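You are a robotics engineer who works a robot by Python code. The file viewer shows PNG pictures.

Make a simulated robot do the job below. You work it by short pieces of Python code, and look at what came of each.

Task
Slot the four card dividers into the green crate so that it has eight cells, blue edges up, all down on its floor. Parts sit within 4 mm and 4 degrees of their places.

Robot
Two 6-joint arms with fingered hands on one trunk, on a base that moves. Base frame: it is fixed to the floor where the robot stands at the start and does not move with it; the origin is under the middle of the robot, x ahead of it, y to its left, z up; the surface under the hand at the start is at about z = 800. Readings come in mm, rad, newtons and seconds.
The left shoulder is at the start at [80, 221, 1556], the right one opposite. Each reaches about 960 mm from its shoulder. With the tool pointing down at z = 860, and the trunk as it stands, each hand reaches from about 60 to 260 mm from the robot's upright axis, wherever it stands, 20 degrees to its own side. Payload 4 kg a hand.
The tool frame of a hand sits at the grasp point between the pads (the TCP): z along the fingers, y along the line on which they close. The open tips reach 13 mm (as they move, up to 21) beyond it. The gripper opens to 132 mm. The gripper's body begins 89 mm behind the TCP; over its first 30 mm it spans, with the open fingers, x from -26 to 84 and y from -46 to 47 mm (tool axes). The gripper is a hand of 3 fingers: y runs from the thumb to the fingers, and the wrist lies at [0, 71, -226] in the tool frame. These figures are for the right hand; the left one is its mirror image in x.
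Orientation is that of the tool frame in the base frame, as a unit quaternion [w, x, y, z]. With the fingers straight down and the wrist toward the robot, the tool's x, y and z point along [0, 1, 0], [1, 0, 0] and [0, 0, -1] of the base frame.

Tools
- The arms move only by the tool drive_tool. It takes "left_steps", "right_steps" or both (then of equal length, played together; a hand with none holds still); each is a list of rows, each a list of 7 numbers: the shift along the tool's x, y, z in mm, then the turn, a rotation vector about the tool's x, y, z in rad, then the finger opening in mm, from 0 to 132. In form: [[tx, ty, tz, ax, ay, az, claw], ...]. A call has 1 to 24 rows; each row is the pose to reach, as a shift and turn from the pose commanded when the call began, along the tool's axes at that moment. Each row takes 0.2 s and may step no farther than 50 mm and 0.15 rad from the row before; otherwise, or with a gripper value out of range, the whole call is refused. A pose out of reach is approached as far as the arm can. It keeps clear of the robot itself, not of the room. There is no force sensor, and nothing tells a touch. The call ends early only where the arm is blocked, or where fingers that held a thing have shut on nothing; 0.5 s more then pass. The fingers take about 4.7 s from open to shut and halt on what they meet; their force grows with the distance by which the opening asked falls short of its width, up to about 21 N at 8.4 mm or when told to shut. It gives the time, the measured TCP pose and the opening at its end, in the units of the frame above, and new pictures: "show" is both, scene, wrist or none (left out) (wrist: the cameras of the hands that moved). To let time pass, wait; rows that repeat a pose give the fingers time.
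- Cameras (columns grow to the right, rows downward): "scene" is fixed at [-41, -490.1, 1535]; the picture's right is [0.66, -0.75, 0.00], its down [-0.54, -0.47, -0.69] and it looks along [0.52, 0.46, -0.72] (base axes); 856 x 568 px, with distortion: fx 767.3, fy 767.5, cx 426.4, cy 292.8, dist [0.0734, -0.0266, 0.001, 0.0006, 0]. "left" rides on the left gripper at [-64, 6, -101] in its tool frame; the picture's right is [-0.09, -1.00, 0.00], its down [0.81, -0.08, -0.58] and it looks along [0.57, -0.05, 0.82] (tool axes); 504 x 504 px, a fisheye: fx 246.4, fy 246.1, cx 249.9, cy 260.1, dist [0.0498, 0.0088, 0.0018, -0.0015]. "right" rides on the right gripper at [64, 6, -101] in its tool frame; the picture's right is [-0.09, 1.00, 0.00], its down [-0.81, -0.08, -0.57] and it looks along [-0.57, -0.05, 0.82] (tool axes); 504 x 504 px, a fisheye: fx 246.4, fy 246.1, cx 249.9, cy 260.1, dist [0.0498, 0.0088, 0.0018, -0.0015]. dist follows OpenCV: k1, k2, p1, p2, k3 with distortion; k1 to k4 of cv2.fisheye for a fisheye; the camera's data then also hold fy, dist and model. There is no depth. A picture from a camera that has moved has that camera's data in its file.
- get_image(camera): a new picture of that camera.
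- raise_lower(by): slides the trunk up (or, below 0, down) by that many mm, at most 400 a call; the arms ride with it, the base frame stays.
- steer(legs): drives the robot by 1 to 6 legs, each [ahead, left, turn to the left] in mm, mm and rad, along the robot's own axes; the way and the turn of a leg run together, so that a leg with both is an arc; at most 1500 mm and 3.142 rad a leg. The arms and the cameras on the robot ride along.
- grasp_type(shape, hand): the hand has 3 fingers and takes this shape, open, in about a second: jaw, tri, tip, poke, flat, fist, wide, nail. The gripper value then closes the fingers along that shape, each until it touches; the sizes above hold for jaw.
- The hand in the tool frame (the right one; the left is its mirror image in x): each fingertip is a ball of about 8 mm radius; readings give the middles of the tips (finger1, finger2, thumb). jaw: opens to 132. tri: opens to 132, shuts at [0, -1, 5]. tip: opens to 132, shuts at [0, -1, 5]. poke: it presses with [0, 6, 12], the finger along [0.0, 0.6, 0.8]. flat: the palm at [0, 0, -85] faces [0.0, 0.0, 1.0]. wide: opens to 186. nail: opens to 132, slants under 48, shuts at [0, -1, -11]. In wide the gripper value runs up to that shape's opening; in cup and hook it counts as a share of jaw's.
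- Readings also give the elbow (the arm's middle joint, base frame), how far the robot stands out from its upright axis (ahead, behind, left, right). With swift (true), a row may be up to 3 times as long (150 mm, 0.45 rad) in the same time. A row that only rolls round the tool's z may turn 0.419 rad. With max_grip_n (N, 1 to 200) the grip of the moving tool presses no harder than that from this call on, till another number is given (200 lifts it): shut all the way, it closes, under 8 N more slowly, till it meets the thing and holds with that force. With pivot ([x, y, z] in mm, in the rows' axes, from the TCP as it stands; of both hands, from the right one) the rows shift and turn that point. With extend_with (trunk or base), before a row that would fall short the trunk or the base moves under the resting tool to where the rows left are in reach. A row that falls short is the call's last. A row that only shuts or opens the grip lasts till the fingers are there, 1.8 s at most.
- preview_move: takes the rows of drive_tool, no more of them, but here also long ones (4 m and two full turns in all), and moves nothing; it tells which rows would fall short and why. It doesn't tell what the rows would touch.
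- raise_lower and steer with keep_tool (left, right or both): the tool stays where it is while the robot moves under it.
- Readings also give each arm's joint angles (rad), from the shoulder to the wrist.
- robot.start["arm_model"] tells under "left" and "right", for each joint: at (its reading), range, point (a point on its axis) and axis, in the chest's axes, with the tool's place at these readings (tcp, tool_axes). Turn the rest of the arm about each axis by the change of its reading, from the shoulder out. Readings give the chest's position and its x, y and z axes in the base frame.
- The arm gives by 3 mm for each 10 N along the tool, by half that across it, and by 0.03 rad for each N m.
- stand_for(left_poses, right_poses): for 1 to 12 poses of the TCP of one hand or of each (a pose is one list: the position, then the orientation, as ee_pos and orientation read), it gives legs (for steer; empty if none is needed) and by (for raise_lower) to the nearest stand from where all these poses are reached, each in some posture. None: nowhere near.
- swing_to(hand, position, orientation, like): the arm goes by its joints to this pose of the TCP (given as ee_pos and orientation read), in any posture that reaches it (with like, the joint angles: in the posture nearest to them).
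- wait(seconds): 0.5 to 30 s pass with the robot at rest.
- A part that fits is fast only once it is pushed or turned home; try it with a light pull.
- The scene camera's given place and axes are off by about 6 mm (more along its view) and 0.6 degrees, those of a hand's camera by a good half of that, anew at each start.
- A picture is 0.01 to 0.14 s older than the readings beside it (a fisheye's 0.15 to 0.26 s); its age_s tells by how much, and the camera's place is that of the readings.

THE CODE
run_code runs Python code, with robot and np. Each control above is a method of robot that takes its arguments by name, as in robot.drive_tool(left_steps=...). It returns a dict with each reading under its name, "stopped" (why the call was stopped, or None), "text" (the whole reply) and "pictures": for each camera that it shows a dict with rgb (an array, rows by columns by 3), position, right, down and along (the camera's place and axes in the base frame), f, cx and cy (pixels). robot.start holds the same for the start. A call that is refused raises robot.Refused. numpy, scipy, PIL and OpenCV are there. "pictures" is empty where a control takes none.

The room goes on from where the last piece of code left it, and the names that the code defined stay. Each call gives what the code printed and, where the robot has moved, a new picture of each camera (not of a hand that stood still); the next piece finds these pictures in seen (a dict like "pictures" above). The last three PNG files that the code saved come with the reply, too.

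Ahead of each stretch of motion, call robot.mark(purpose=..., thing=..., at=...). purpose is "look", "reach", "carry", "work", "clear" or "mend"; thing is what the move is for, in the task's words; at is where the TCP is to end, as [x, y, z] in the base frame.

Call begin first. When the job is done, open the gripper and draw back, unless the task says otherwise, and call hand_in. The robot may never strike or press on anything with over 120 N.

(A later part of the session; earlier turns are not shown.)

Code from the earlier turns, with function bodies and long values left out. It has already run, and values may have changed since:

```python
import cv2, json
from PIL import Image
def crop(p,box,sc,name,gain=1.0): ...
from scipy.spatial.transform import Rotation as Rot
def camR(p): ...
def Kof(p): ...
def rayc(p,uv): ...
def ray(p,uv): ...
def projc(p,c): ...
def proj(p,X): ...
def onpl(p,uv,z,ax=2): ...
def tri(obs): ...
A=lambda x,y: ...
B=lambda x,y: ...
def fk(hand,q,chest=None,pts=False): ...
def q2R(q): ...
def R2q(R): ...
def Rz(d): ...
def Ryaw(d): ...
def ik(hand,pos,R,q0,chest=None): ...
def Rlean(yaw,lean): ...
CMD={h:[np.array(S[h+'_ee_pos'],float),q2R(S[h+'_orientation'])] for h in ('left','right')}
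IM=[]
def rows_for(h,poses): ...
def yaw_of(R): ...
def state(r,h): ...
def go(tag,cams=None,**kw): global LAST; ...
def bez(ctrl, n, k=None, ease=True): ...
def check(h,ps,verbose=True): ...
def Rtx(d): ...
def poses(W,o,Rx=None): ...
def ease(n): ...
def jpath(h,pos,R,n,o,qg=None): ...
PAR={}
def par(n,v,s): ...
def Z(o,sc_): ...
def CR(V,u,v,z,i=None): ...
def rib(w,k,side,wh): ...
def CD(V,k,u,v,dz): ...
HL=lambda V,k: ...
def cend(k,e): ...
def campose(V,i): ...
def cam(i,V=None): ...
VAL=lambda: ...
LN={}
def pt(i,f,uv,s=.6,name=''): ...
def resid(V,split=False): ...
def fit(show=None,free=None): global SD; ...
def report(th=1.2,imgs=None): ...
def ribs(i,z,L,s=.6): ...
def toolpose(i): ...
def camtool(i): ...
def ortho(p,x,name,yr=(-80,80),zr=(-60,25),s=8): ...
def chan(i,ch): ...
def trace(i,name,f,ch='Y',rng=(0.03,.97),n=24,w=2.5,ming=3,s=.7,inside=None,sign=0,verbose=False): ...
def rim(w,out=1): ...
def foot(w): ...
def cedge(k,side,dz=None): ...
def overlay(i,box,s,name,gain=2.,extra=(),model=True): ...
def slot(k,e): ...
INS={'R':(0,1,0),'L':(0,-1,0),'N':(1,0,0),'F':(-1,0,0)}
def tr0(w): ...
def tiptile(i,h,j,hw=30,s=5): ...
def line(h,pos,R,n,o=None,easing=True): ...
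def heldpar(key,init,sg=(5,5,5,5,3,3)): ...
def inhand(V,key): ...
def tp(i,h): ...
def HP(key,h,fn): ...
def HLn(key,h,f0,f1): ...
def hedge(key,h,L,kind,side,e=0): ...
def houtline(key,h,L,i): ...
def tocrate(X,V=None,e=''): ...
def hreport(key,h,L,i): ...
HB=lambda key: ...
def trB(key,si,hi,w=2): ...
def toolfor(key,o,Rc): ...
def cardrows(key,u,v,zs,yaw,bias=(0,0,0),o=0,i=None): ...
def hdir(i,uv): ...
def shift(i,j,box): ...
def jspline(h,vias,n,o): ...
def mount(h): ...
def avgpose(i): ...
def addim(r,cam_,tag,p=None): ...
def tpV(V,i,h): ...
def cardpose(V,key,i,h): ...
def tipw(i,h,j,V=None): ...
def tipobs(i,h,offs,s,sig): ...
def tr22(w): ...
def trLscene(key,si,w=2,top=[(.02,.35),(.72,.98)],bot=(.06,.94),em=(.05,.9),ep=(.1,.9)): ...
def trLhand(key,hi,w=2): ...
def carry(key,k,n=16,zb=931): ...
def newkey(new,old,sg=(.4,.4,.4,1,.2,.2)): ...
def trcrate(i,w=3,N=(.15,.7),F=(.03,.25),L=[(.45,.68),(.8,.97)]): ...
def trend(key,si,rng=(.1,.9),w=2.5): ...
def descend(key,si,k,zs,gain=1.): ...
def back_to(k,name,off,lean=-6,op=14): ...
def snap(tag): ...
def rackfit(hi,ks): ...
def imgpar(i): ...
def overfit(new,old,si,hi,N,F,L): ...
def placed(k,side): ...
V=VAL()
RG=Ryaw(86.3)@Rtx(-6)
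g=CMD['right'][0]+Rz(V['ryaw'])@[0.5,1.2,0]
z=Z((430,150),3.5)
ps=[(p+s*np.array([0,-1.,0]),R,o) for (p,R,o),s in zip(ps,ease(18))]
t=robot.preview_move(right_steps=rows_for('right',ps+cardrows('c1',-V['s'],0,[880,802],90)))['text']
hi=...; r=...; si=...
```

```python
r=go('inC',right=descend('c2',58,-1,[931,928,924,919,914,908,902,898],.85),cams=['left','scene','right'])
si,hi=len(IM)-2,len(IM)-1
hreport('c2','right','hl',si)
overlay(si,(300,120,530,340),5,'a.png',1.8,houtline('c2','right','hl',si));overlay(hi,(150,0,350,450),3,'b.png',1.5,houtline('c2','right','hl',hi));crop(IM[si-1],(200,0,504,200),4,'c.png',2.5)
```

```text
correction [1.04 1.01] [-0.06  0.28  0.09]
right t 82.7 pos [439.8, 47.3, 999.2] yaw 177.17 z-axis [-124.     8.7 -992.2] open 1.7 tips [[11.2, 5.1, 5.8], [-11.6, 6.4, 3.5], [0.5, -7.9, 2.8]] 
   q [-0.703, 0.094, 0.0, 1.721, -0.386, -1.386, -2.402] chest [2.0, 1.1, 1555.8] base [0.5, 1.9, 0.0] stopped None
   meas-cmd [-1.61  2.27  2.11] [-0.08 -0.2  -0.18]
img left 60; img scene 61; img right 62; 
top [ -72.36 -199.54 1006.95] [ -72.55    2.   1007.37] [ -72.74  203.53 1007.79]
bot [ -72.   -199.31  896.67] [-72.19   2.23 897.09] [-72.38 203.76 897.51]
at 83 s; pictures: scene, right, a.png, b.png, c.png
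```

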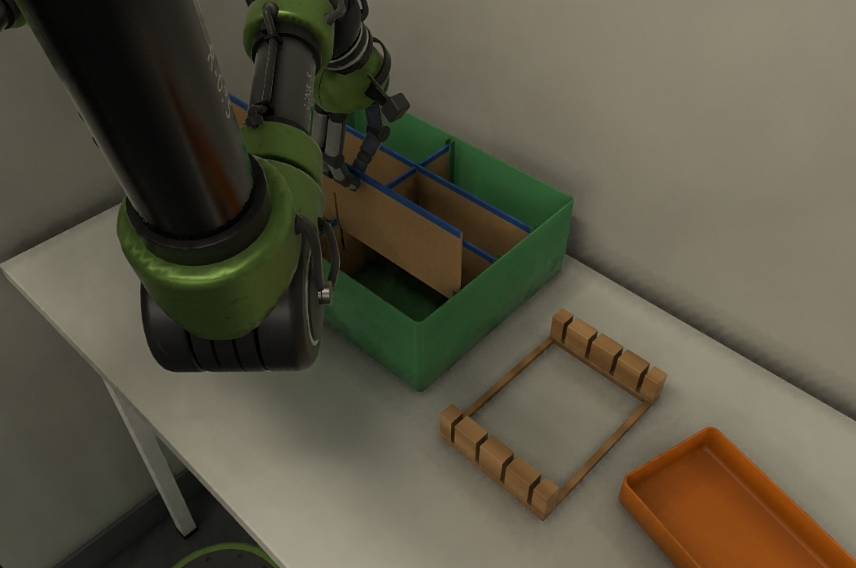

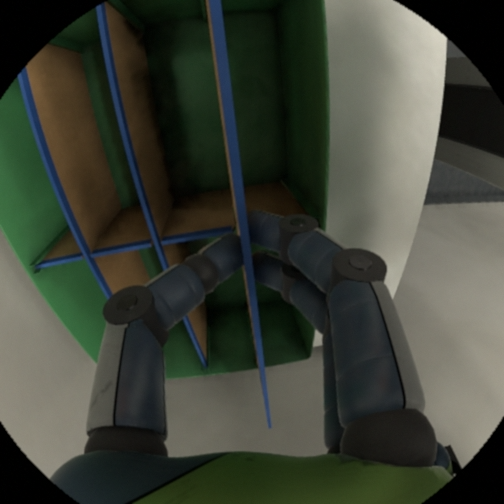

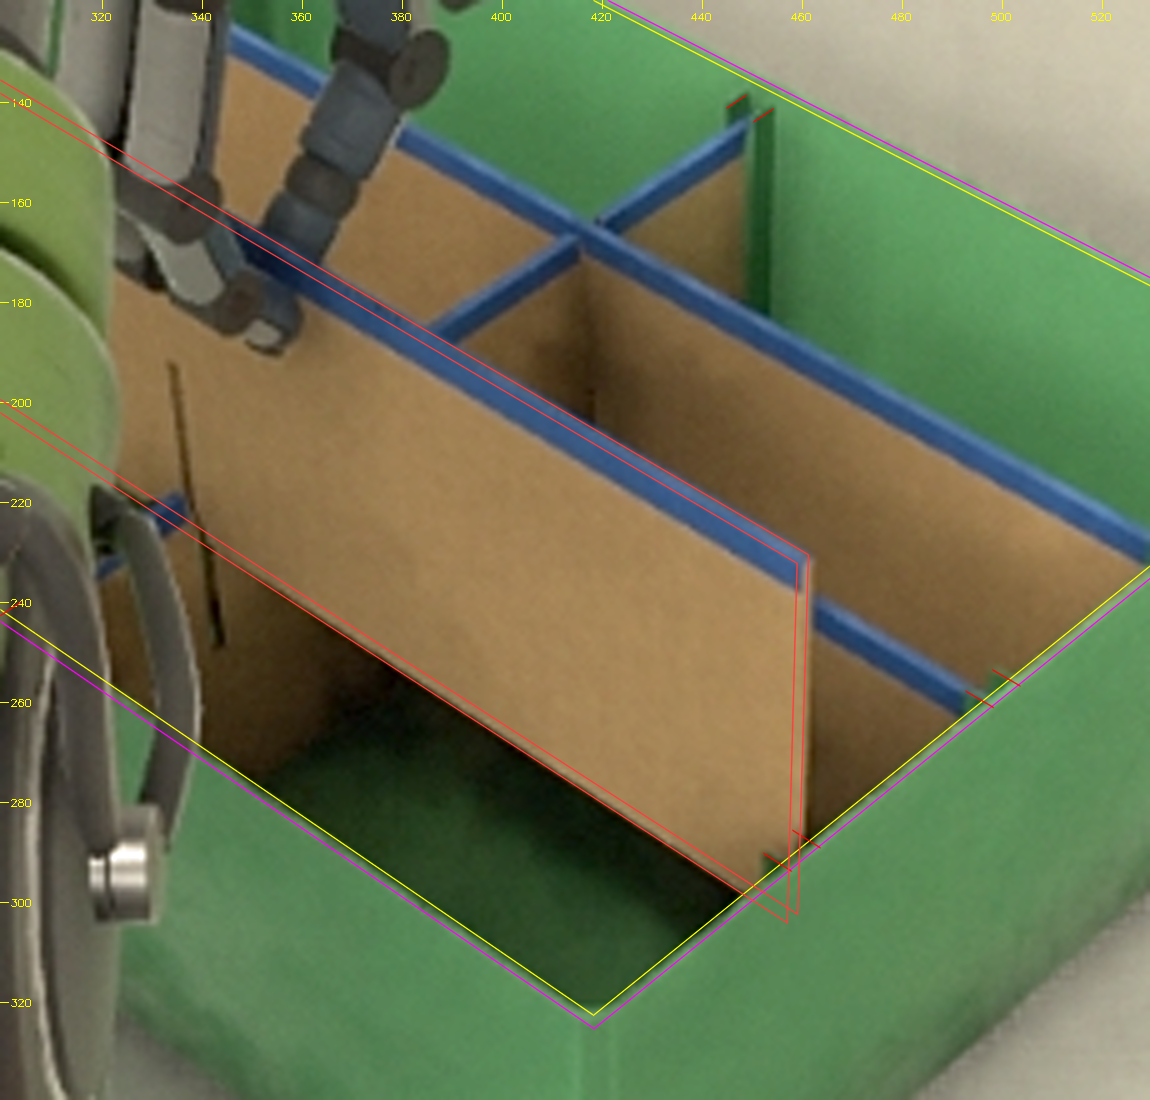

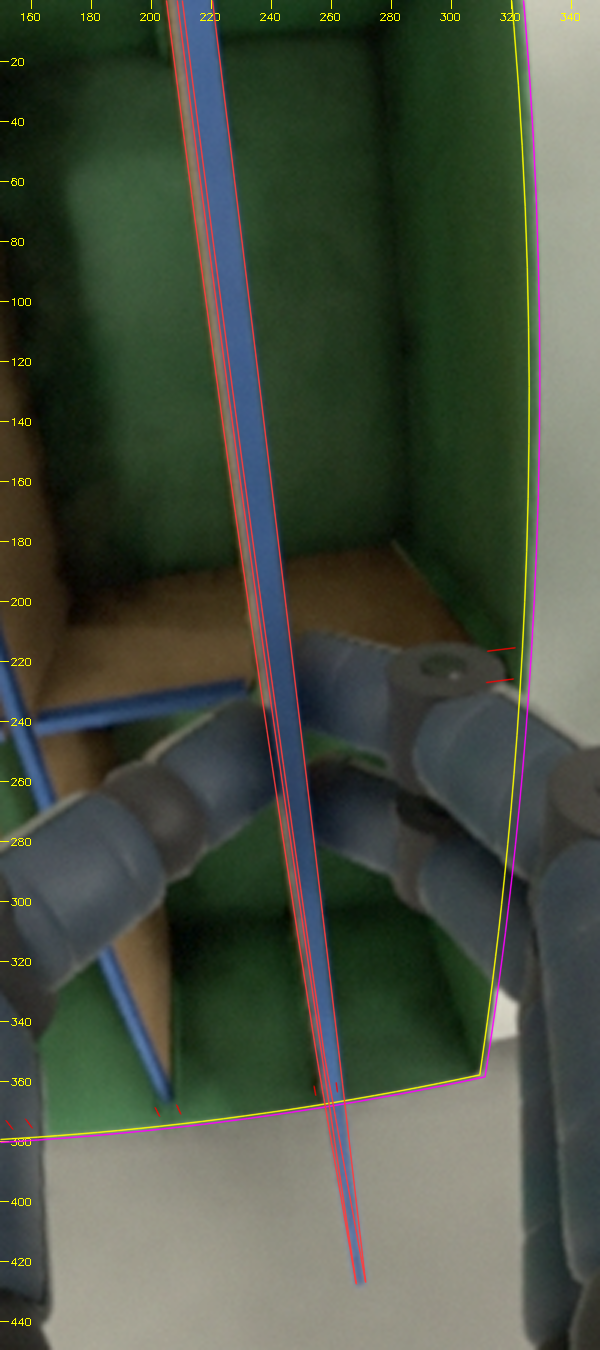

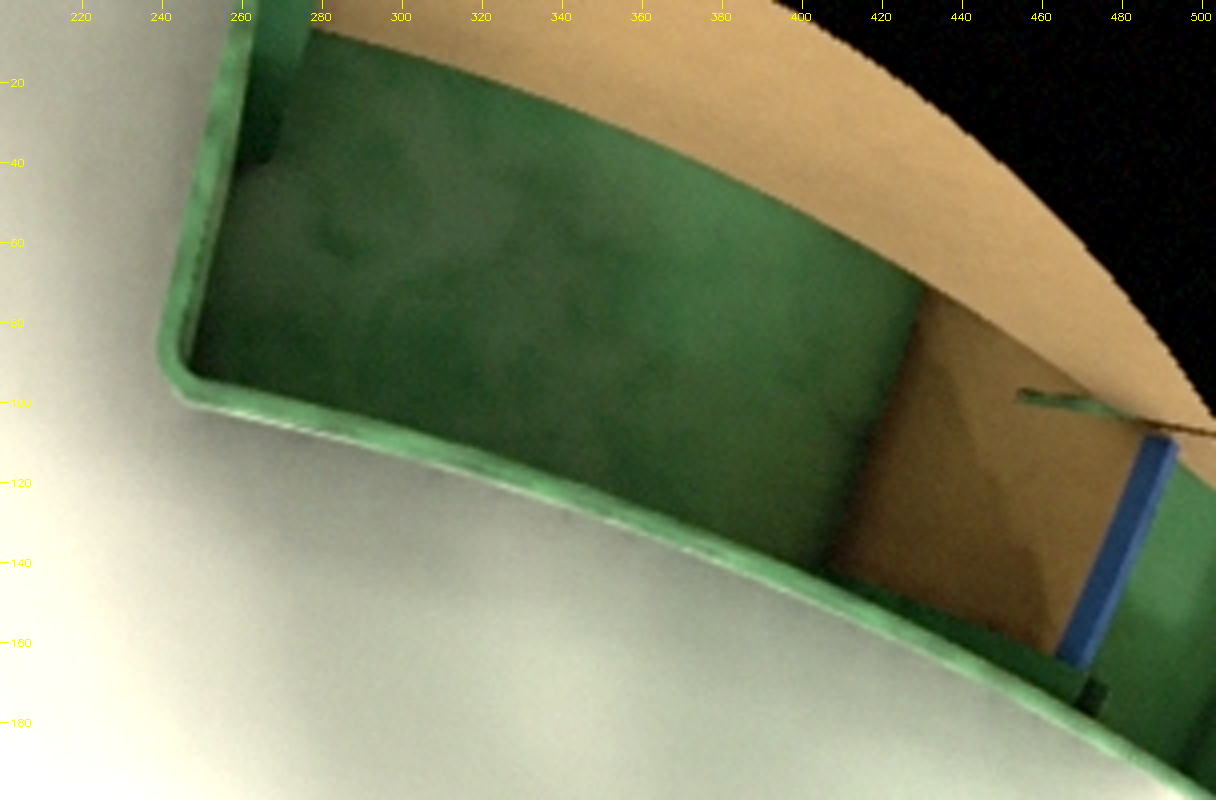

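```python
p0,Ra=CMD['right']
r=go('downC',right=line('right',p0+[0,-.8,802.5-898],Ra,12,0),cams=['left','scene','right'])
si,hi=len(IM)-2,len(IM)-1
hreport('c2','right','hl',si)
overlay(si,(300,120,530,340),5,'a.png',1.8,houtline('c2','right','hl',si));crop(IM[si-1],(200,0,504,200),4,'c.png',2.5)
```

```text
right t 85.4 pos [440.8, 44.7, 905.1] yaw 177.17 z-axis [-122.6   10.1 -992.4] open 2.3 tips [[12.6, 4.2, 4.5], [-11.6, 6.4, 3.5], [0.5, -7.9, 2.8]] 
   q [-0.7, 0.096, 0.0, 1.443, -0.419, -1.129, -2.292] chest [2.0, 1.0, 1555.9] base [0.5, 1.9, 0.0] stopped None
   meas-cmd [-0.61  0.47  3.51] [-0.   -0.28 -0.18]
img left 63; img scene 64; img right 65; 
top [ -71.41 -200.85  912.43] [-71.49   0.68 913.1 ] [-71.58 202.21 913.78]
bot [ -71.01 -200.48  802.15] [-71.09   1.05 802.82] [-71.18 202.58 803.5 ]
at 85 s; pictures: scene, right, a.png, c.png
```

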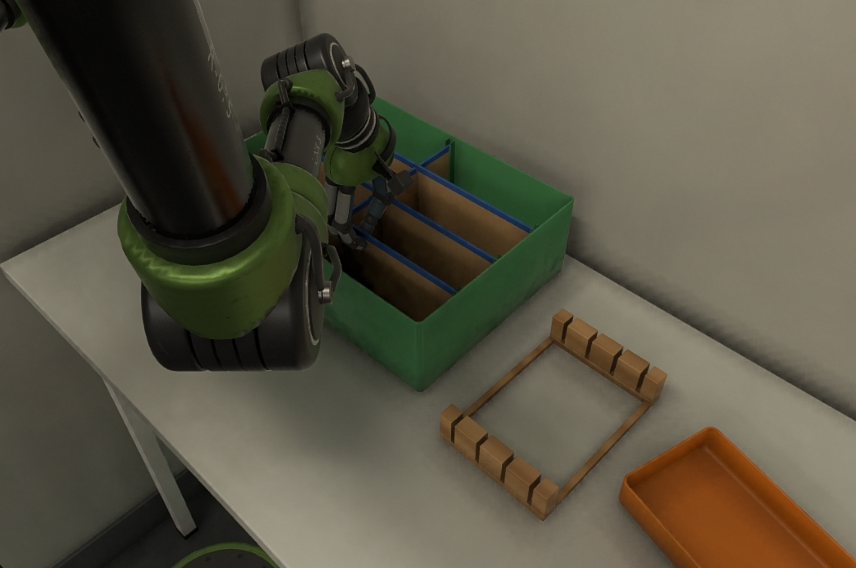

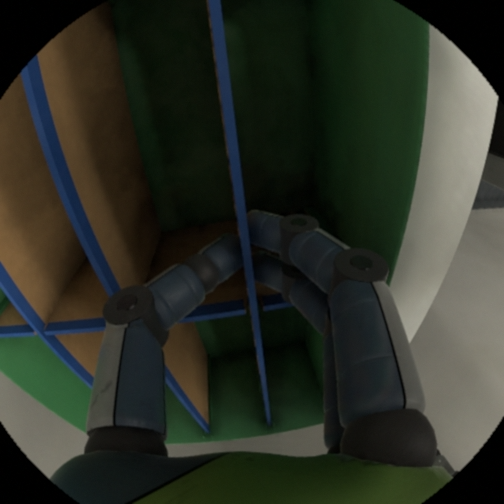

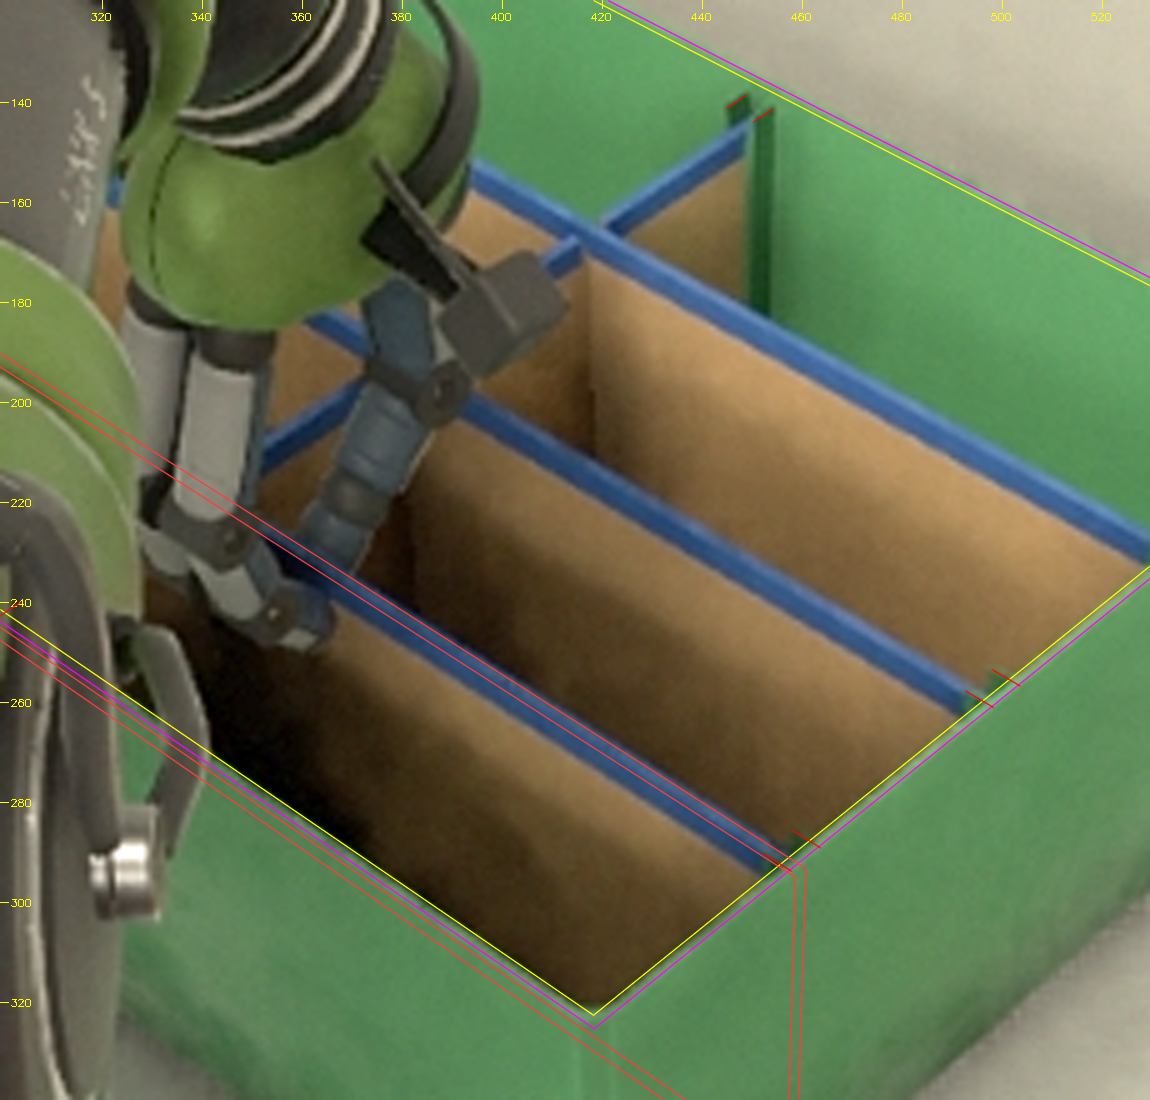

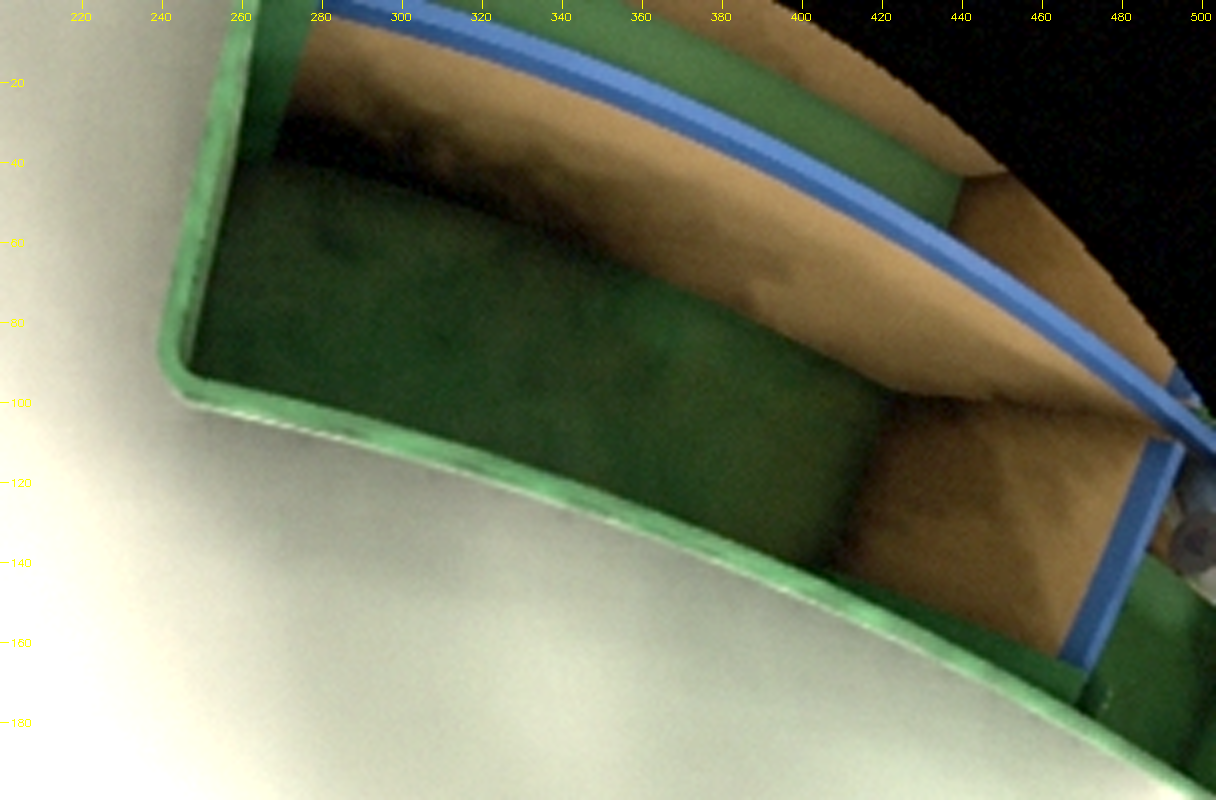

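```python
p,R=CMD['right'];y0=yaw_of(R);e=Rot.from_matrix(Ryaw(y0).T@R).as_euler('XYZ',degrees=True)
W=bez([[*p,y0,e[0],e[1]],[p[0],p[1],950,y0,e[0],e[1]],[p[0],p[1]-10,1010,y0,-4,0],[450,-190,1030,170,0,0]],14)
ps=[(p,R,16)]*3+poses(W,np.r_[[16]*4,np.linspace(22,70,10)])
check('right',ps,False)
t=robot.preview_move(right_steps=rows_for('right',ps))['text'];print(t)
assert t.startswith('every')
robot.mark(purpose='clear',thing='third long card divider',at=[450,-190,1030])
r=go('end',right=ps,cams=['left','scene','right'])
si,hi=len(IM)-2,len(IM)-1;V=VAL()
def shortl(side): return lambda V,i:(CR(V,-V['hs'],side*V['th']/2+V.get('PSu',0),V.get('PSz0',V['zf']+V['h']),i),CR(V,V['hs'],side*V['th']/2+V.get('PSu',0),V.get('PSz1',V['zf']+V['h']),i))
ex=[placed(k,s)(V,si) for k in(-1,0,1) for s in(-1,1)]+[shortl(s)(V,si) for s in(-1,1)]
overlay(si,(180,70,590,400),3,'a.png',1.8,ex);crop(IM[hi],(60,200,440,440),3.5,'b.png',1.5)
```

```text
every row is in reach
right fingertips at the last pose, as now bent (base frame): [[442.0, -200.0, 1027.0], [445.0, -176.0, 1027.0], [457.0, -190.0, 1028.0]]
right t 90.3 pos [447.5, -188.6, 1031.7] yaw 170.02 z-axis [    2.8    -0.2 -1000. ] open 69.8 tips [[12.2, 43.5, 4.7], [-11.9, 43.3, 4.9], [0.7, -44.8, 4.0]] 
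   q [-0.143, -0.195, 0.0, 2.103, -0.213, -1.239, -2.824] chest [0.5, -0.6, 1554.2] base [0.5, 1.9, 0.0] stopped None
   meas-cmd [-2.5  1.4  1.7] [-0.01 -0.16  0.02]
img left 66; img scene 67; img right 68;
at 90 s; pictures: scene, right, a.png, b.png
```

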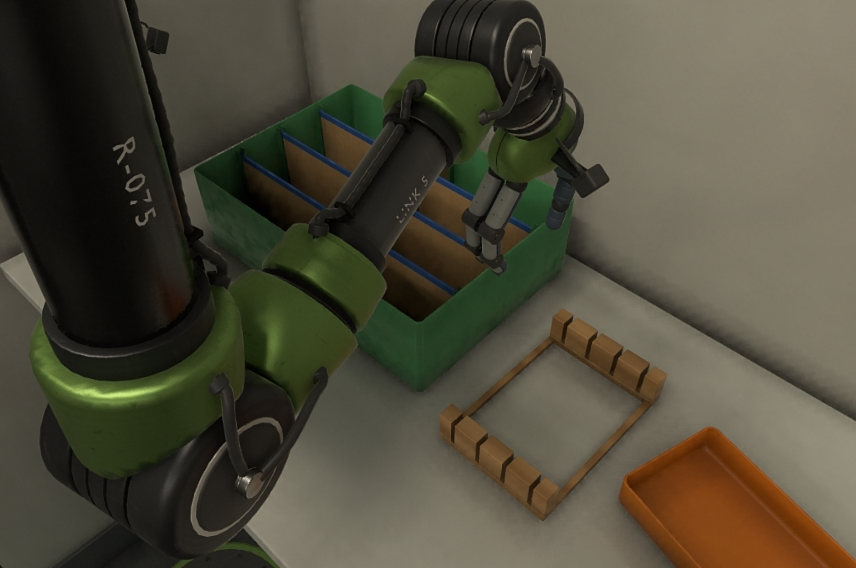

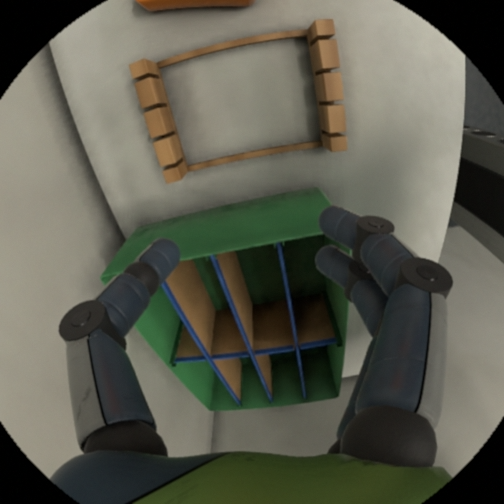

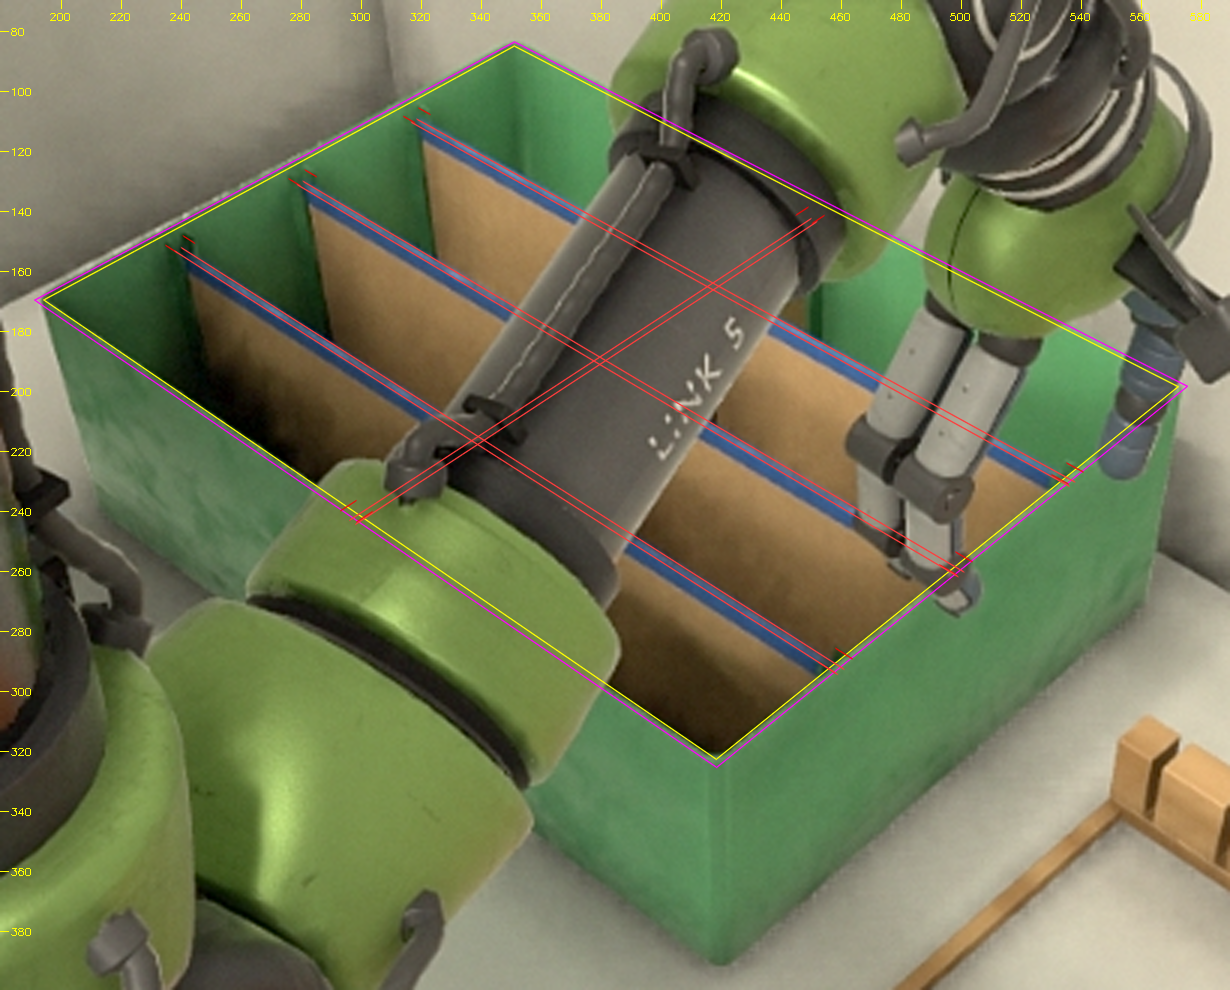

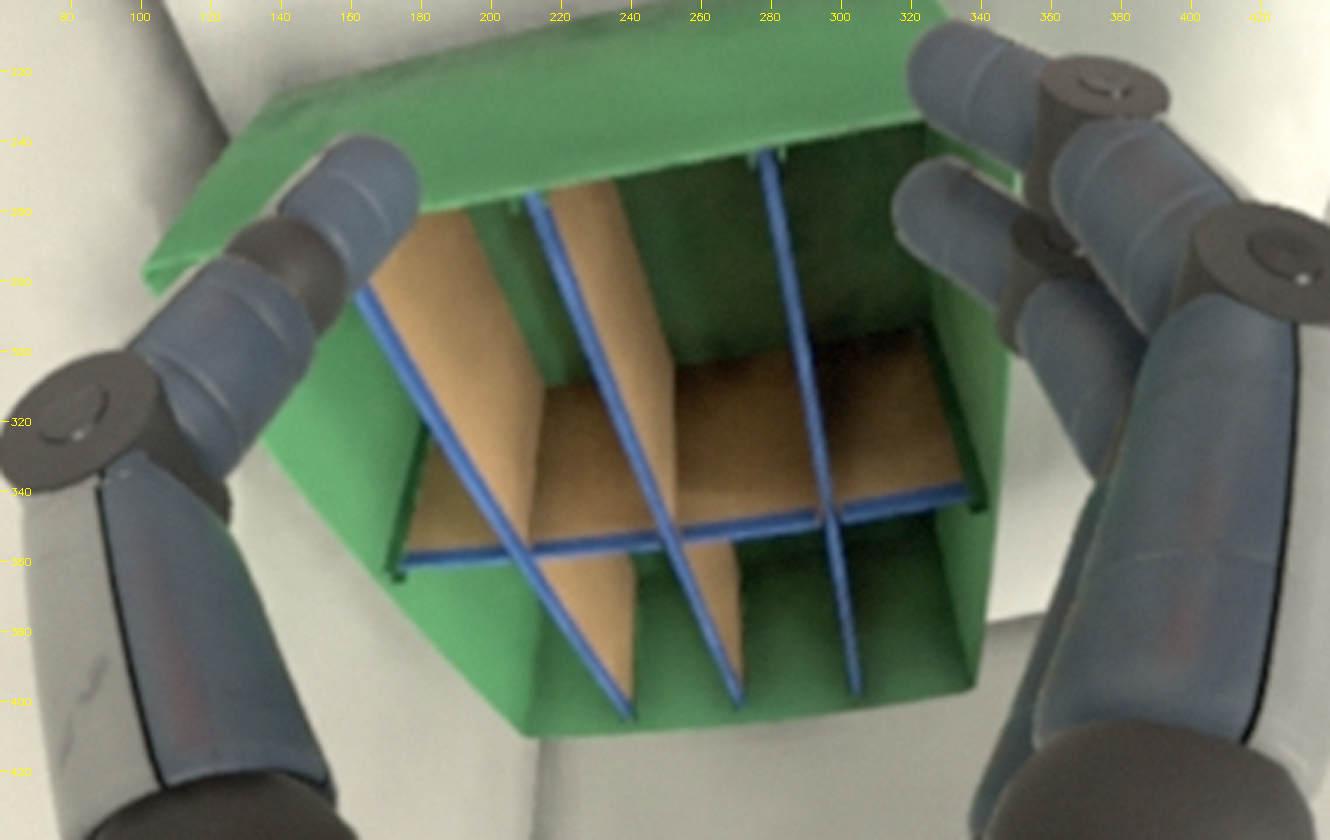

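```python
V=VAL();z0=V['zf']+V['h']
for key in [k for k in LN if k[1] in('PA','PD')]: LN.pop(key)
for k in(-1,0,1,'S'): par(f'P{k}u',0,3);par(f'P{k}z0',z0,10);par(f'P{k}z1',z0,10)
trace(68,'rimL',rim('L'),'R',(.05,.95),w=4,inside=INS['L'],sign=-1);trace(68,'rimN',rim('N'),'R',(.3,.95),w=4,inside=INS['N'],sign=-1);trace(68,'rimF',rim('F'),'R',(.3,.95),w=4,inside=INS['F'],sign=-1);trace(68,'rimRi',rim('R',0),'G',(.1,.4),w=4,inside=INS['R'],sign=-1)
fit(lambda n:False,lambda n:n.startswith('i68_'))
for k,rg in((-1,[(.04,.24),(.62,.96)]),(0,[(.17,.33),(.7,.96)]),(1,[(.03,.08),(.3,.4),(.76,.96)])):
    trace(67,f'P{k}',placed(k,1),'blue',rg,w=3,inside=(-1,0,0),sign=1)
    trace(68,f'P{k}',placed(k,1),'blue',[(.18,.45),(.56,.95)],w=3,inside=(-1,0,0),sign=1)
trace(19,'PS',shortl(1),'blue',(.05,.95),w=3,inside=(0,-1,0),sign=1);trace(68,'PS',shortl(1),'blue',(.05,.95),w=3,inside=(0,-1,0),sign=1);trace(59,'PS',shortl(1),'blue',(.3,.95),w=3,inside=(0,-1,0),sign=1)
fit(lambda n:n.startswith('P'),lambda n:n.startswith(('P','i68_')));print('top if on floor',z0)
print('crate',shift(0,67,(390,325,440,398)),'rack',shift(58,67,(520,470,570,525)),'tray',shift(0,67,(615,420,760,560)))
```

```text
cost 234.0 n 2812 it 2

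cost 259.8 n 3014 it 2
P-1u=1.25(0.51)  P-1z0=912.50(1.19)  P-1z1=913.51(1.14)  P0u=1.38(0.90)  P0z0=911.90(1.61)  P0z1=913.92(1.41)  P1u=1.30(1.82)  P1z0=913.54(2.22)  P1z1=914.71(2.10)  PSu=3.90(0.56)  PSz0=910.24(0.91)  PSz1=911.64(1.03)
top if on floor 914.6782433877
crate (array([-1.2 ,  1.73], dtype=float32), 0.702) rack (array([-0.03,  0.04], dtype=float32), 0.997) tray (array([0.32, 0.17], dtype=float32), 0.954)
at 90 s; pictures: none, as the robot has not moved
```

```python
print('crate',shift(58,67,(400,350,440,398)),shift(20,66,(232,60,262,108)),shift(0,67,(335,78,370,100)))
report(imgs=(19,68))
def tile(i,X,hw=22,s=9,g=2.2):
    q=proj(cam(i),X)[0].astype(int);im=np.pad(IM[i]['rgb'],((hw,hw),(hw,hw),(0,0)))[q[1]:q[1]+2*hw,q[0]:q[0]+2*hw].astype(float)
    return cv2.resize(np.clip(255*(im/255*g)**.8,0,255).astype(np.uint8),None,fx=s,fy=s,interpolation=cv2.INTER_CUBIC)
V=VAL();Fe=CR(V,138,0,915);Ne=CR(V,-138,0,915)
Image.fromarray(np.vstack([np.hstack([tile(64,Fe),tile(48,Fe),tile(68,Fe)]),np.hstack([tile(66,Ne,g=3),tile(48,Ne),tile(68,Ne)])])).save('a.png')
```

```text
crate (array([-0.78,  1.05], dtype=float32), 0.976) (array([2.27, 0.15], dtype=float32), 0.988) (array([-0.48,  0.51], dtype=float32), 0.917)
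(68, 'rimL') 24 mean -0.48 sd 0.11 | (68, 'rimN') 24 mean -0.12 sd 0.16 | (68, 'rimF') 24 mean -0.33 sd 0.11 | (68, 'rimRi') 24 mean 0.06 sd 0.16 | (68, 'P-1') 23 mean 0.04 sd 0.17 | (68, 'P0') 23 mean 0.05 sd 0.15 | (68, 'P1') 23 mean 0.06 sd 0.08 | (19, 'PS') 21 mean -0.81 sd 0.08 | (68, 'PS') 22 mean 0.54 sd 0.37 |
at 90 s; pictures: a.png
```

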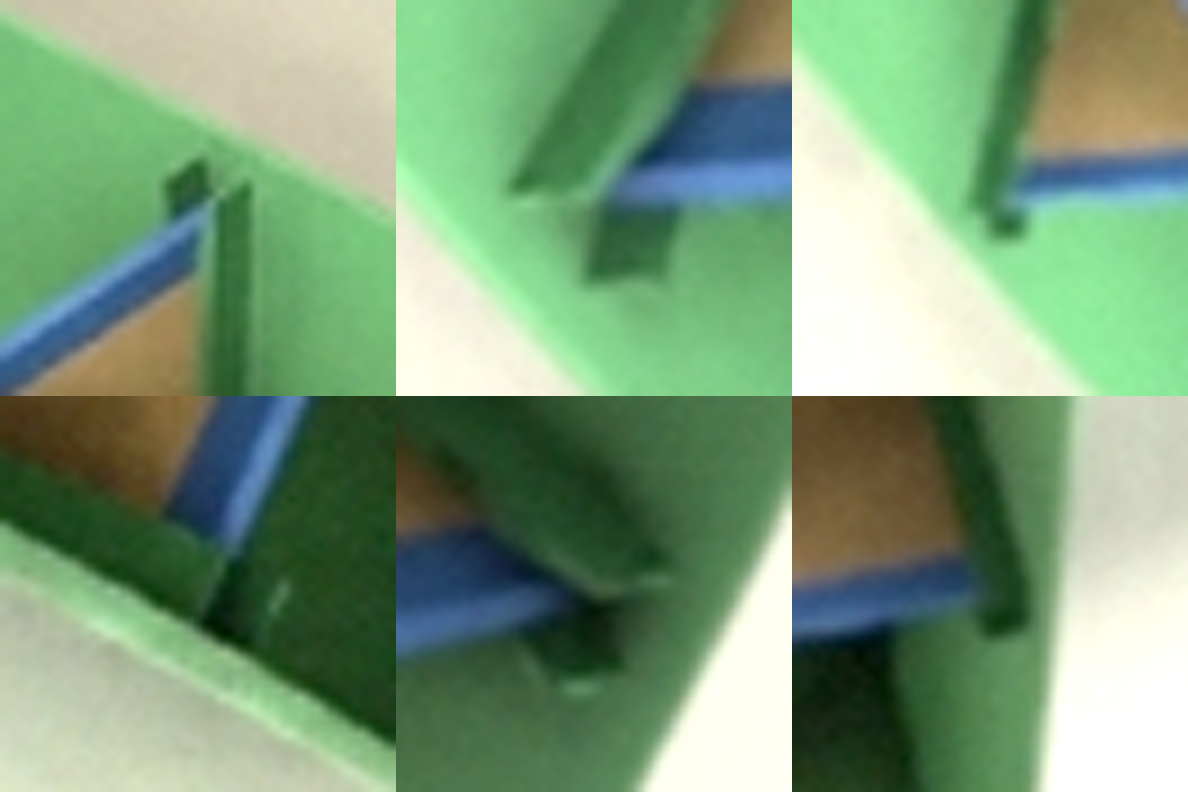

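Request:
hand_in()

```text
Handed in.
```

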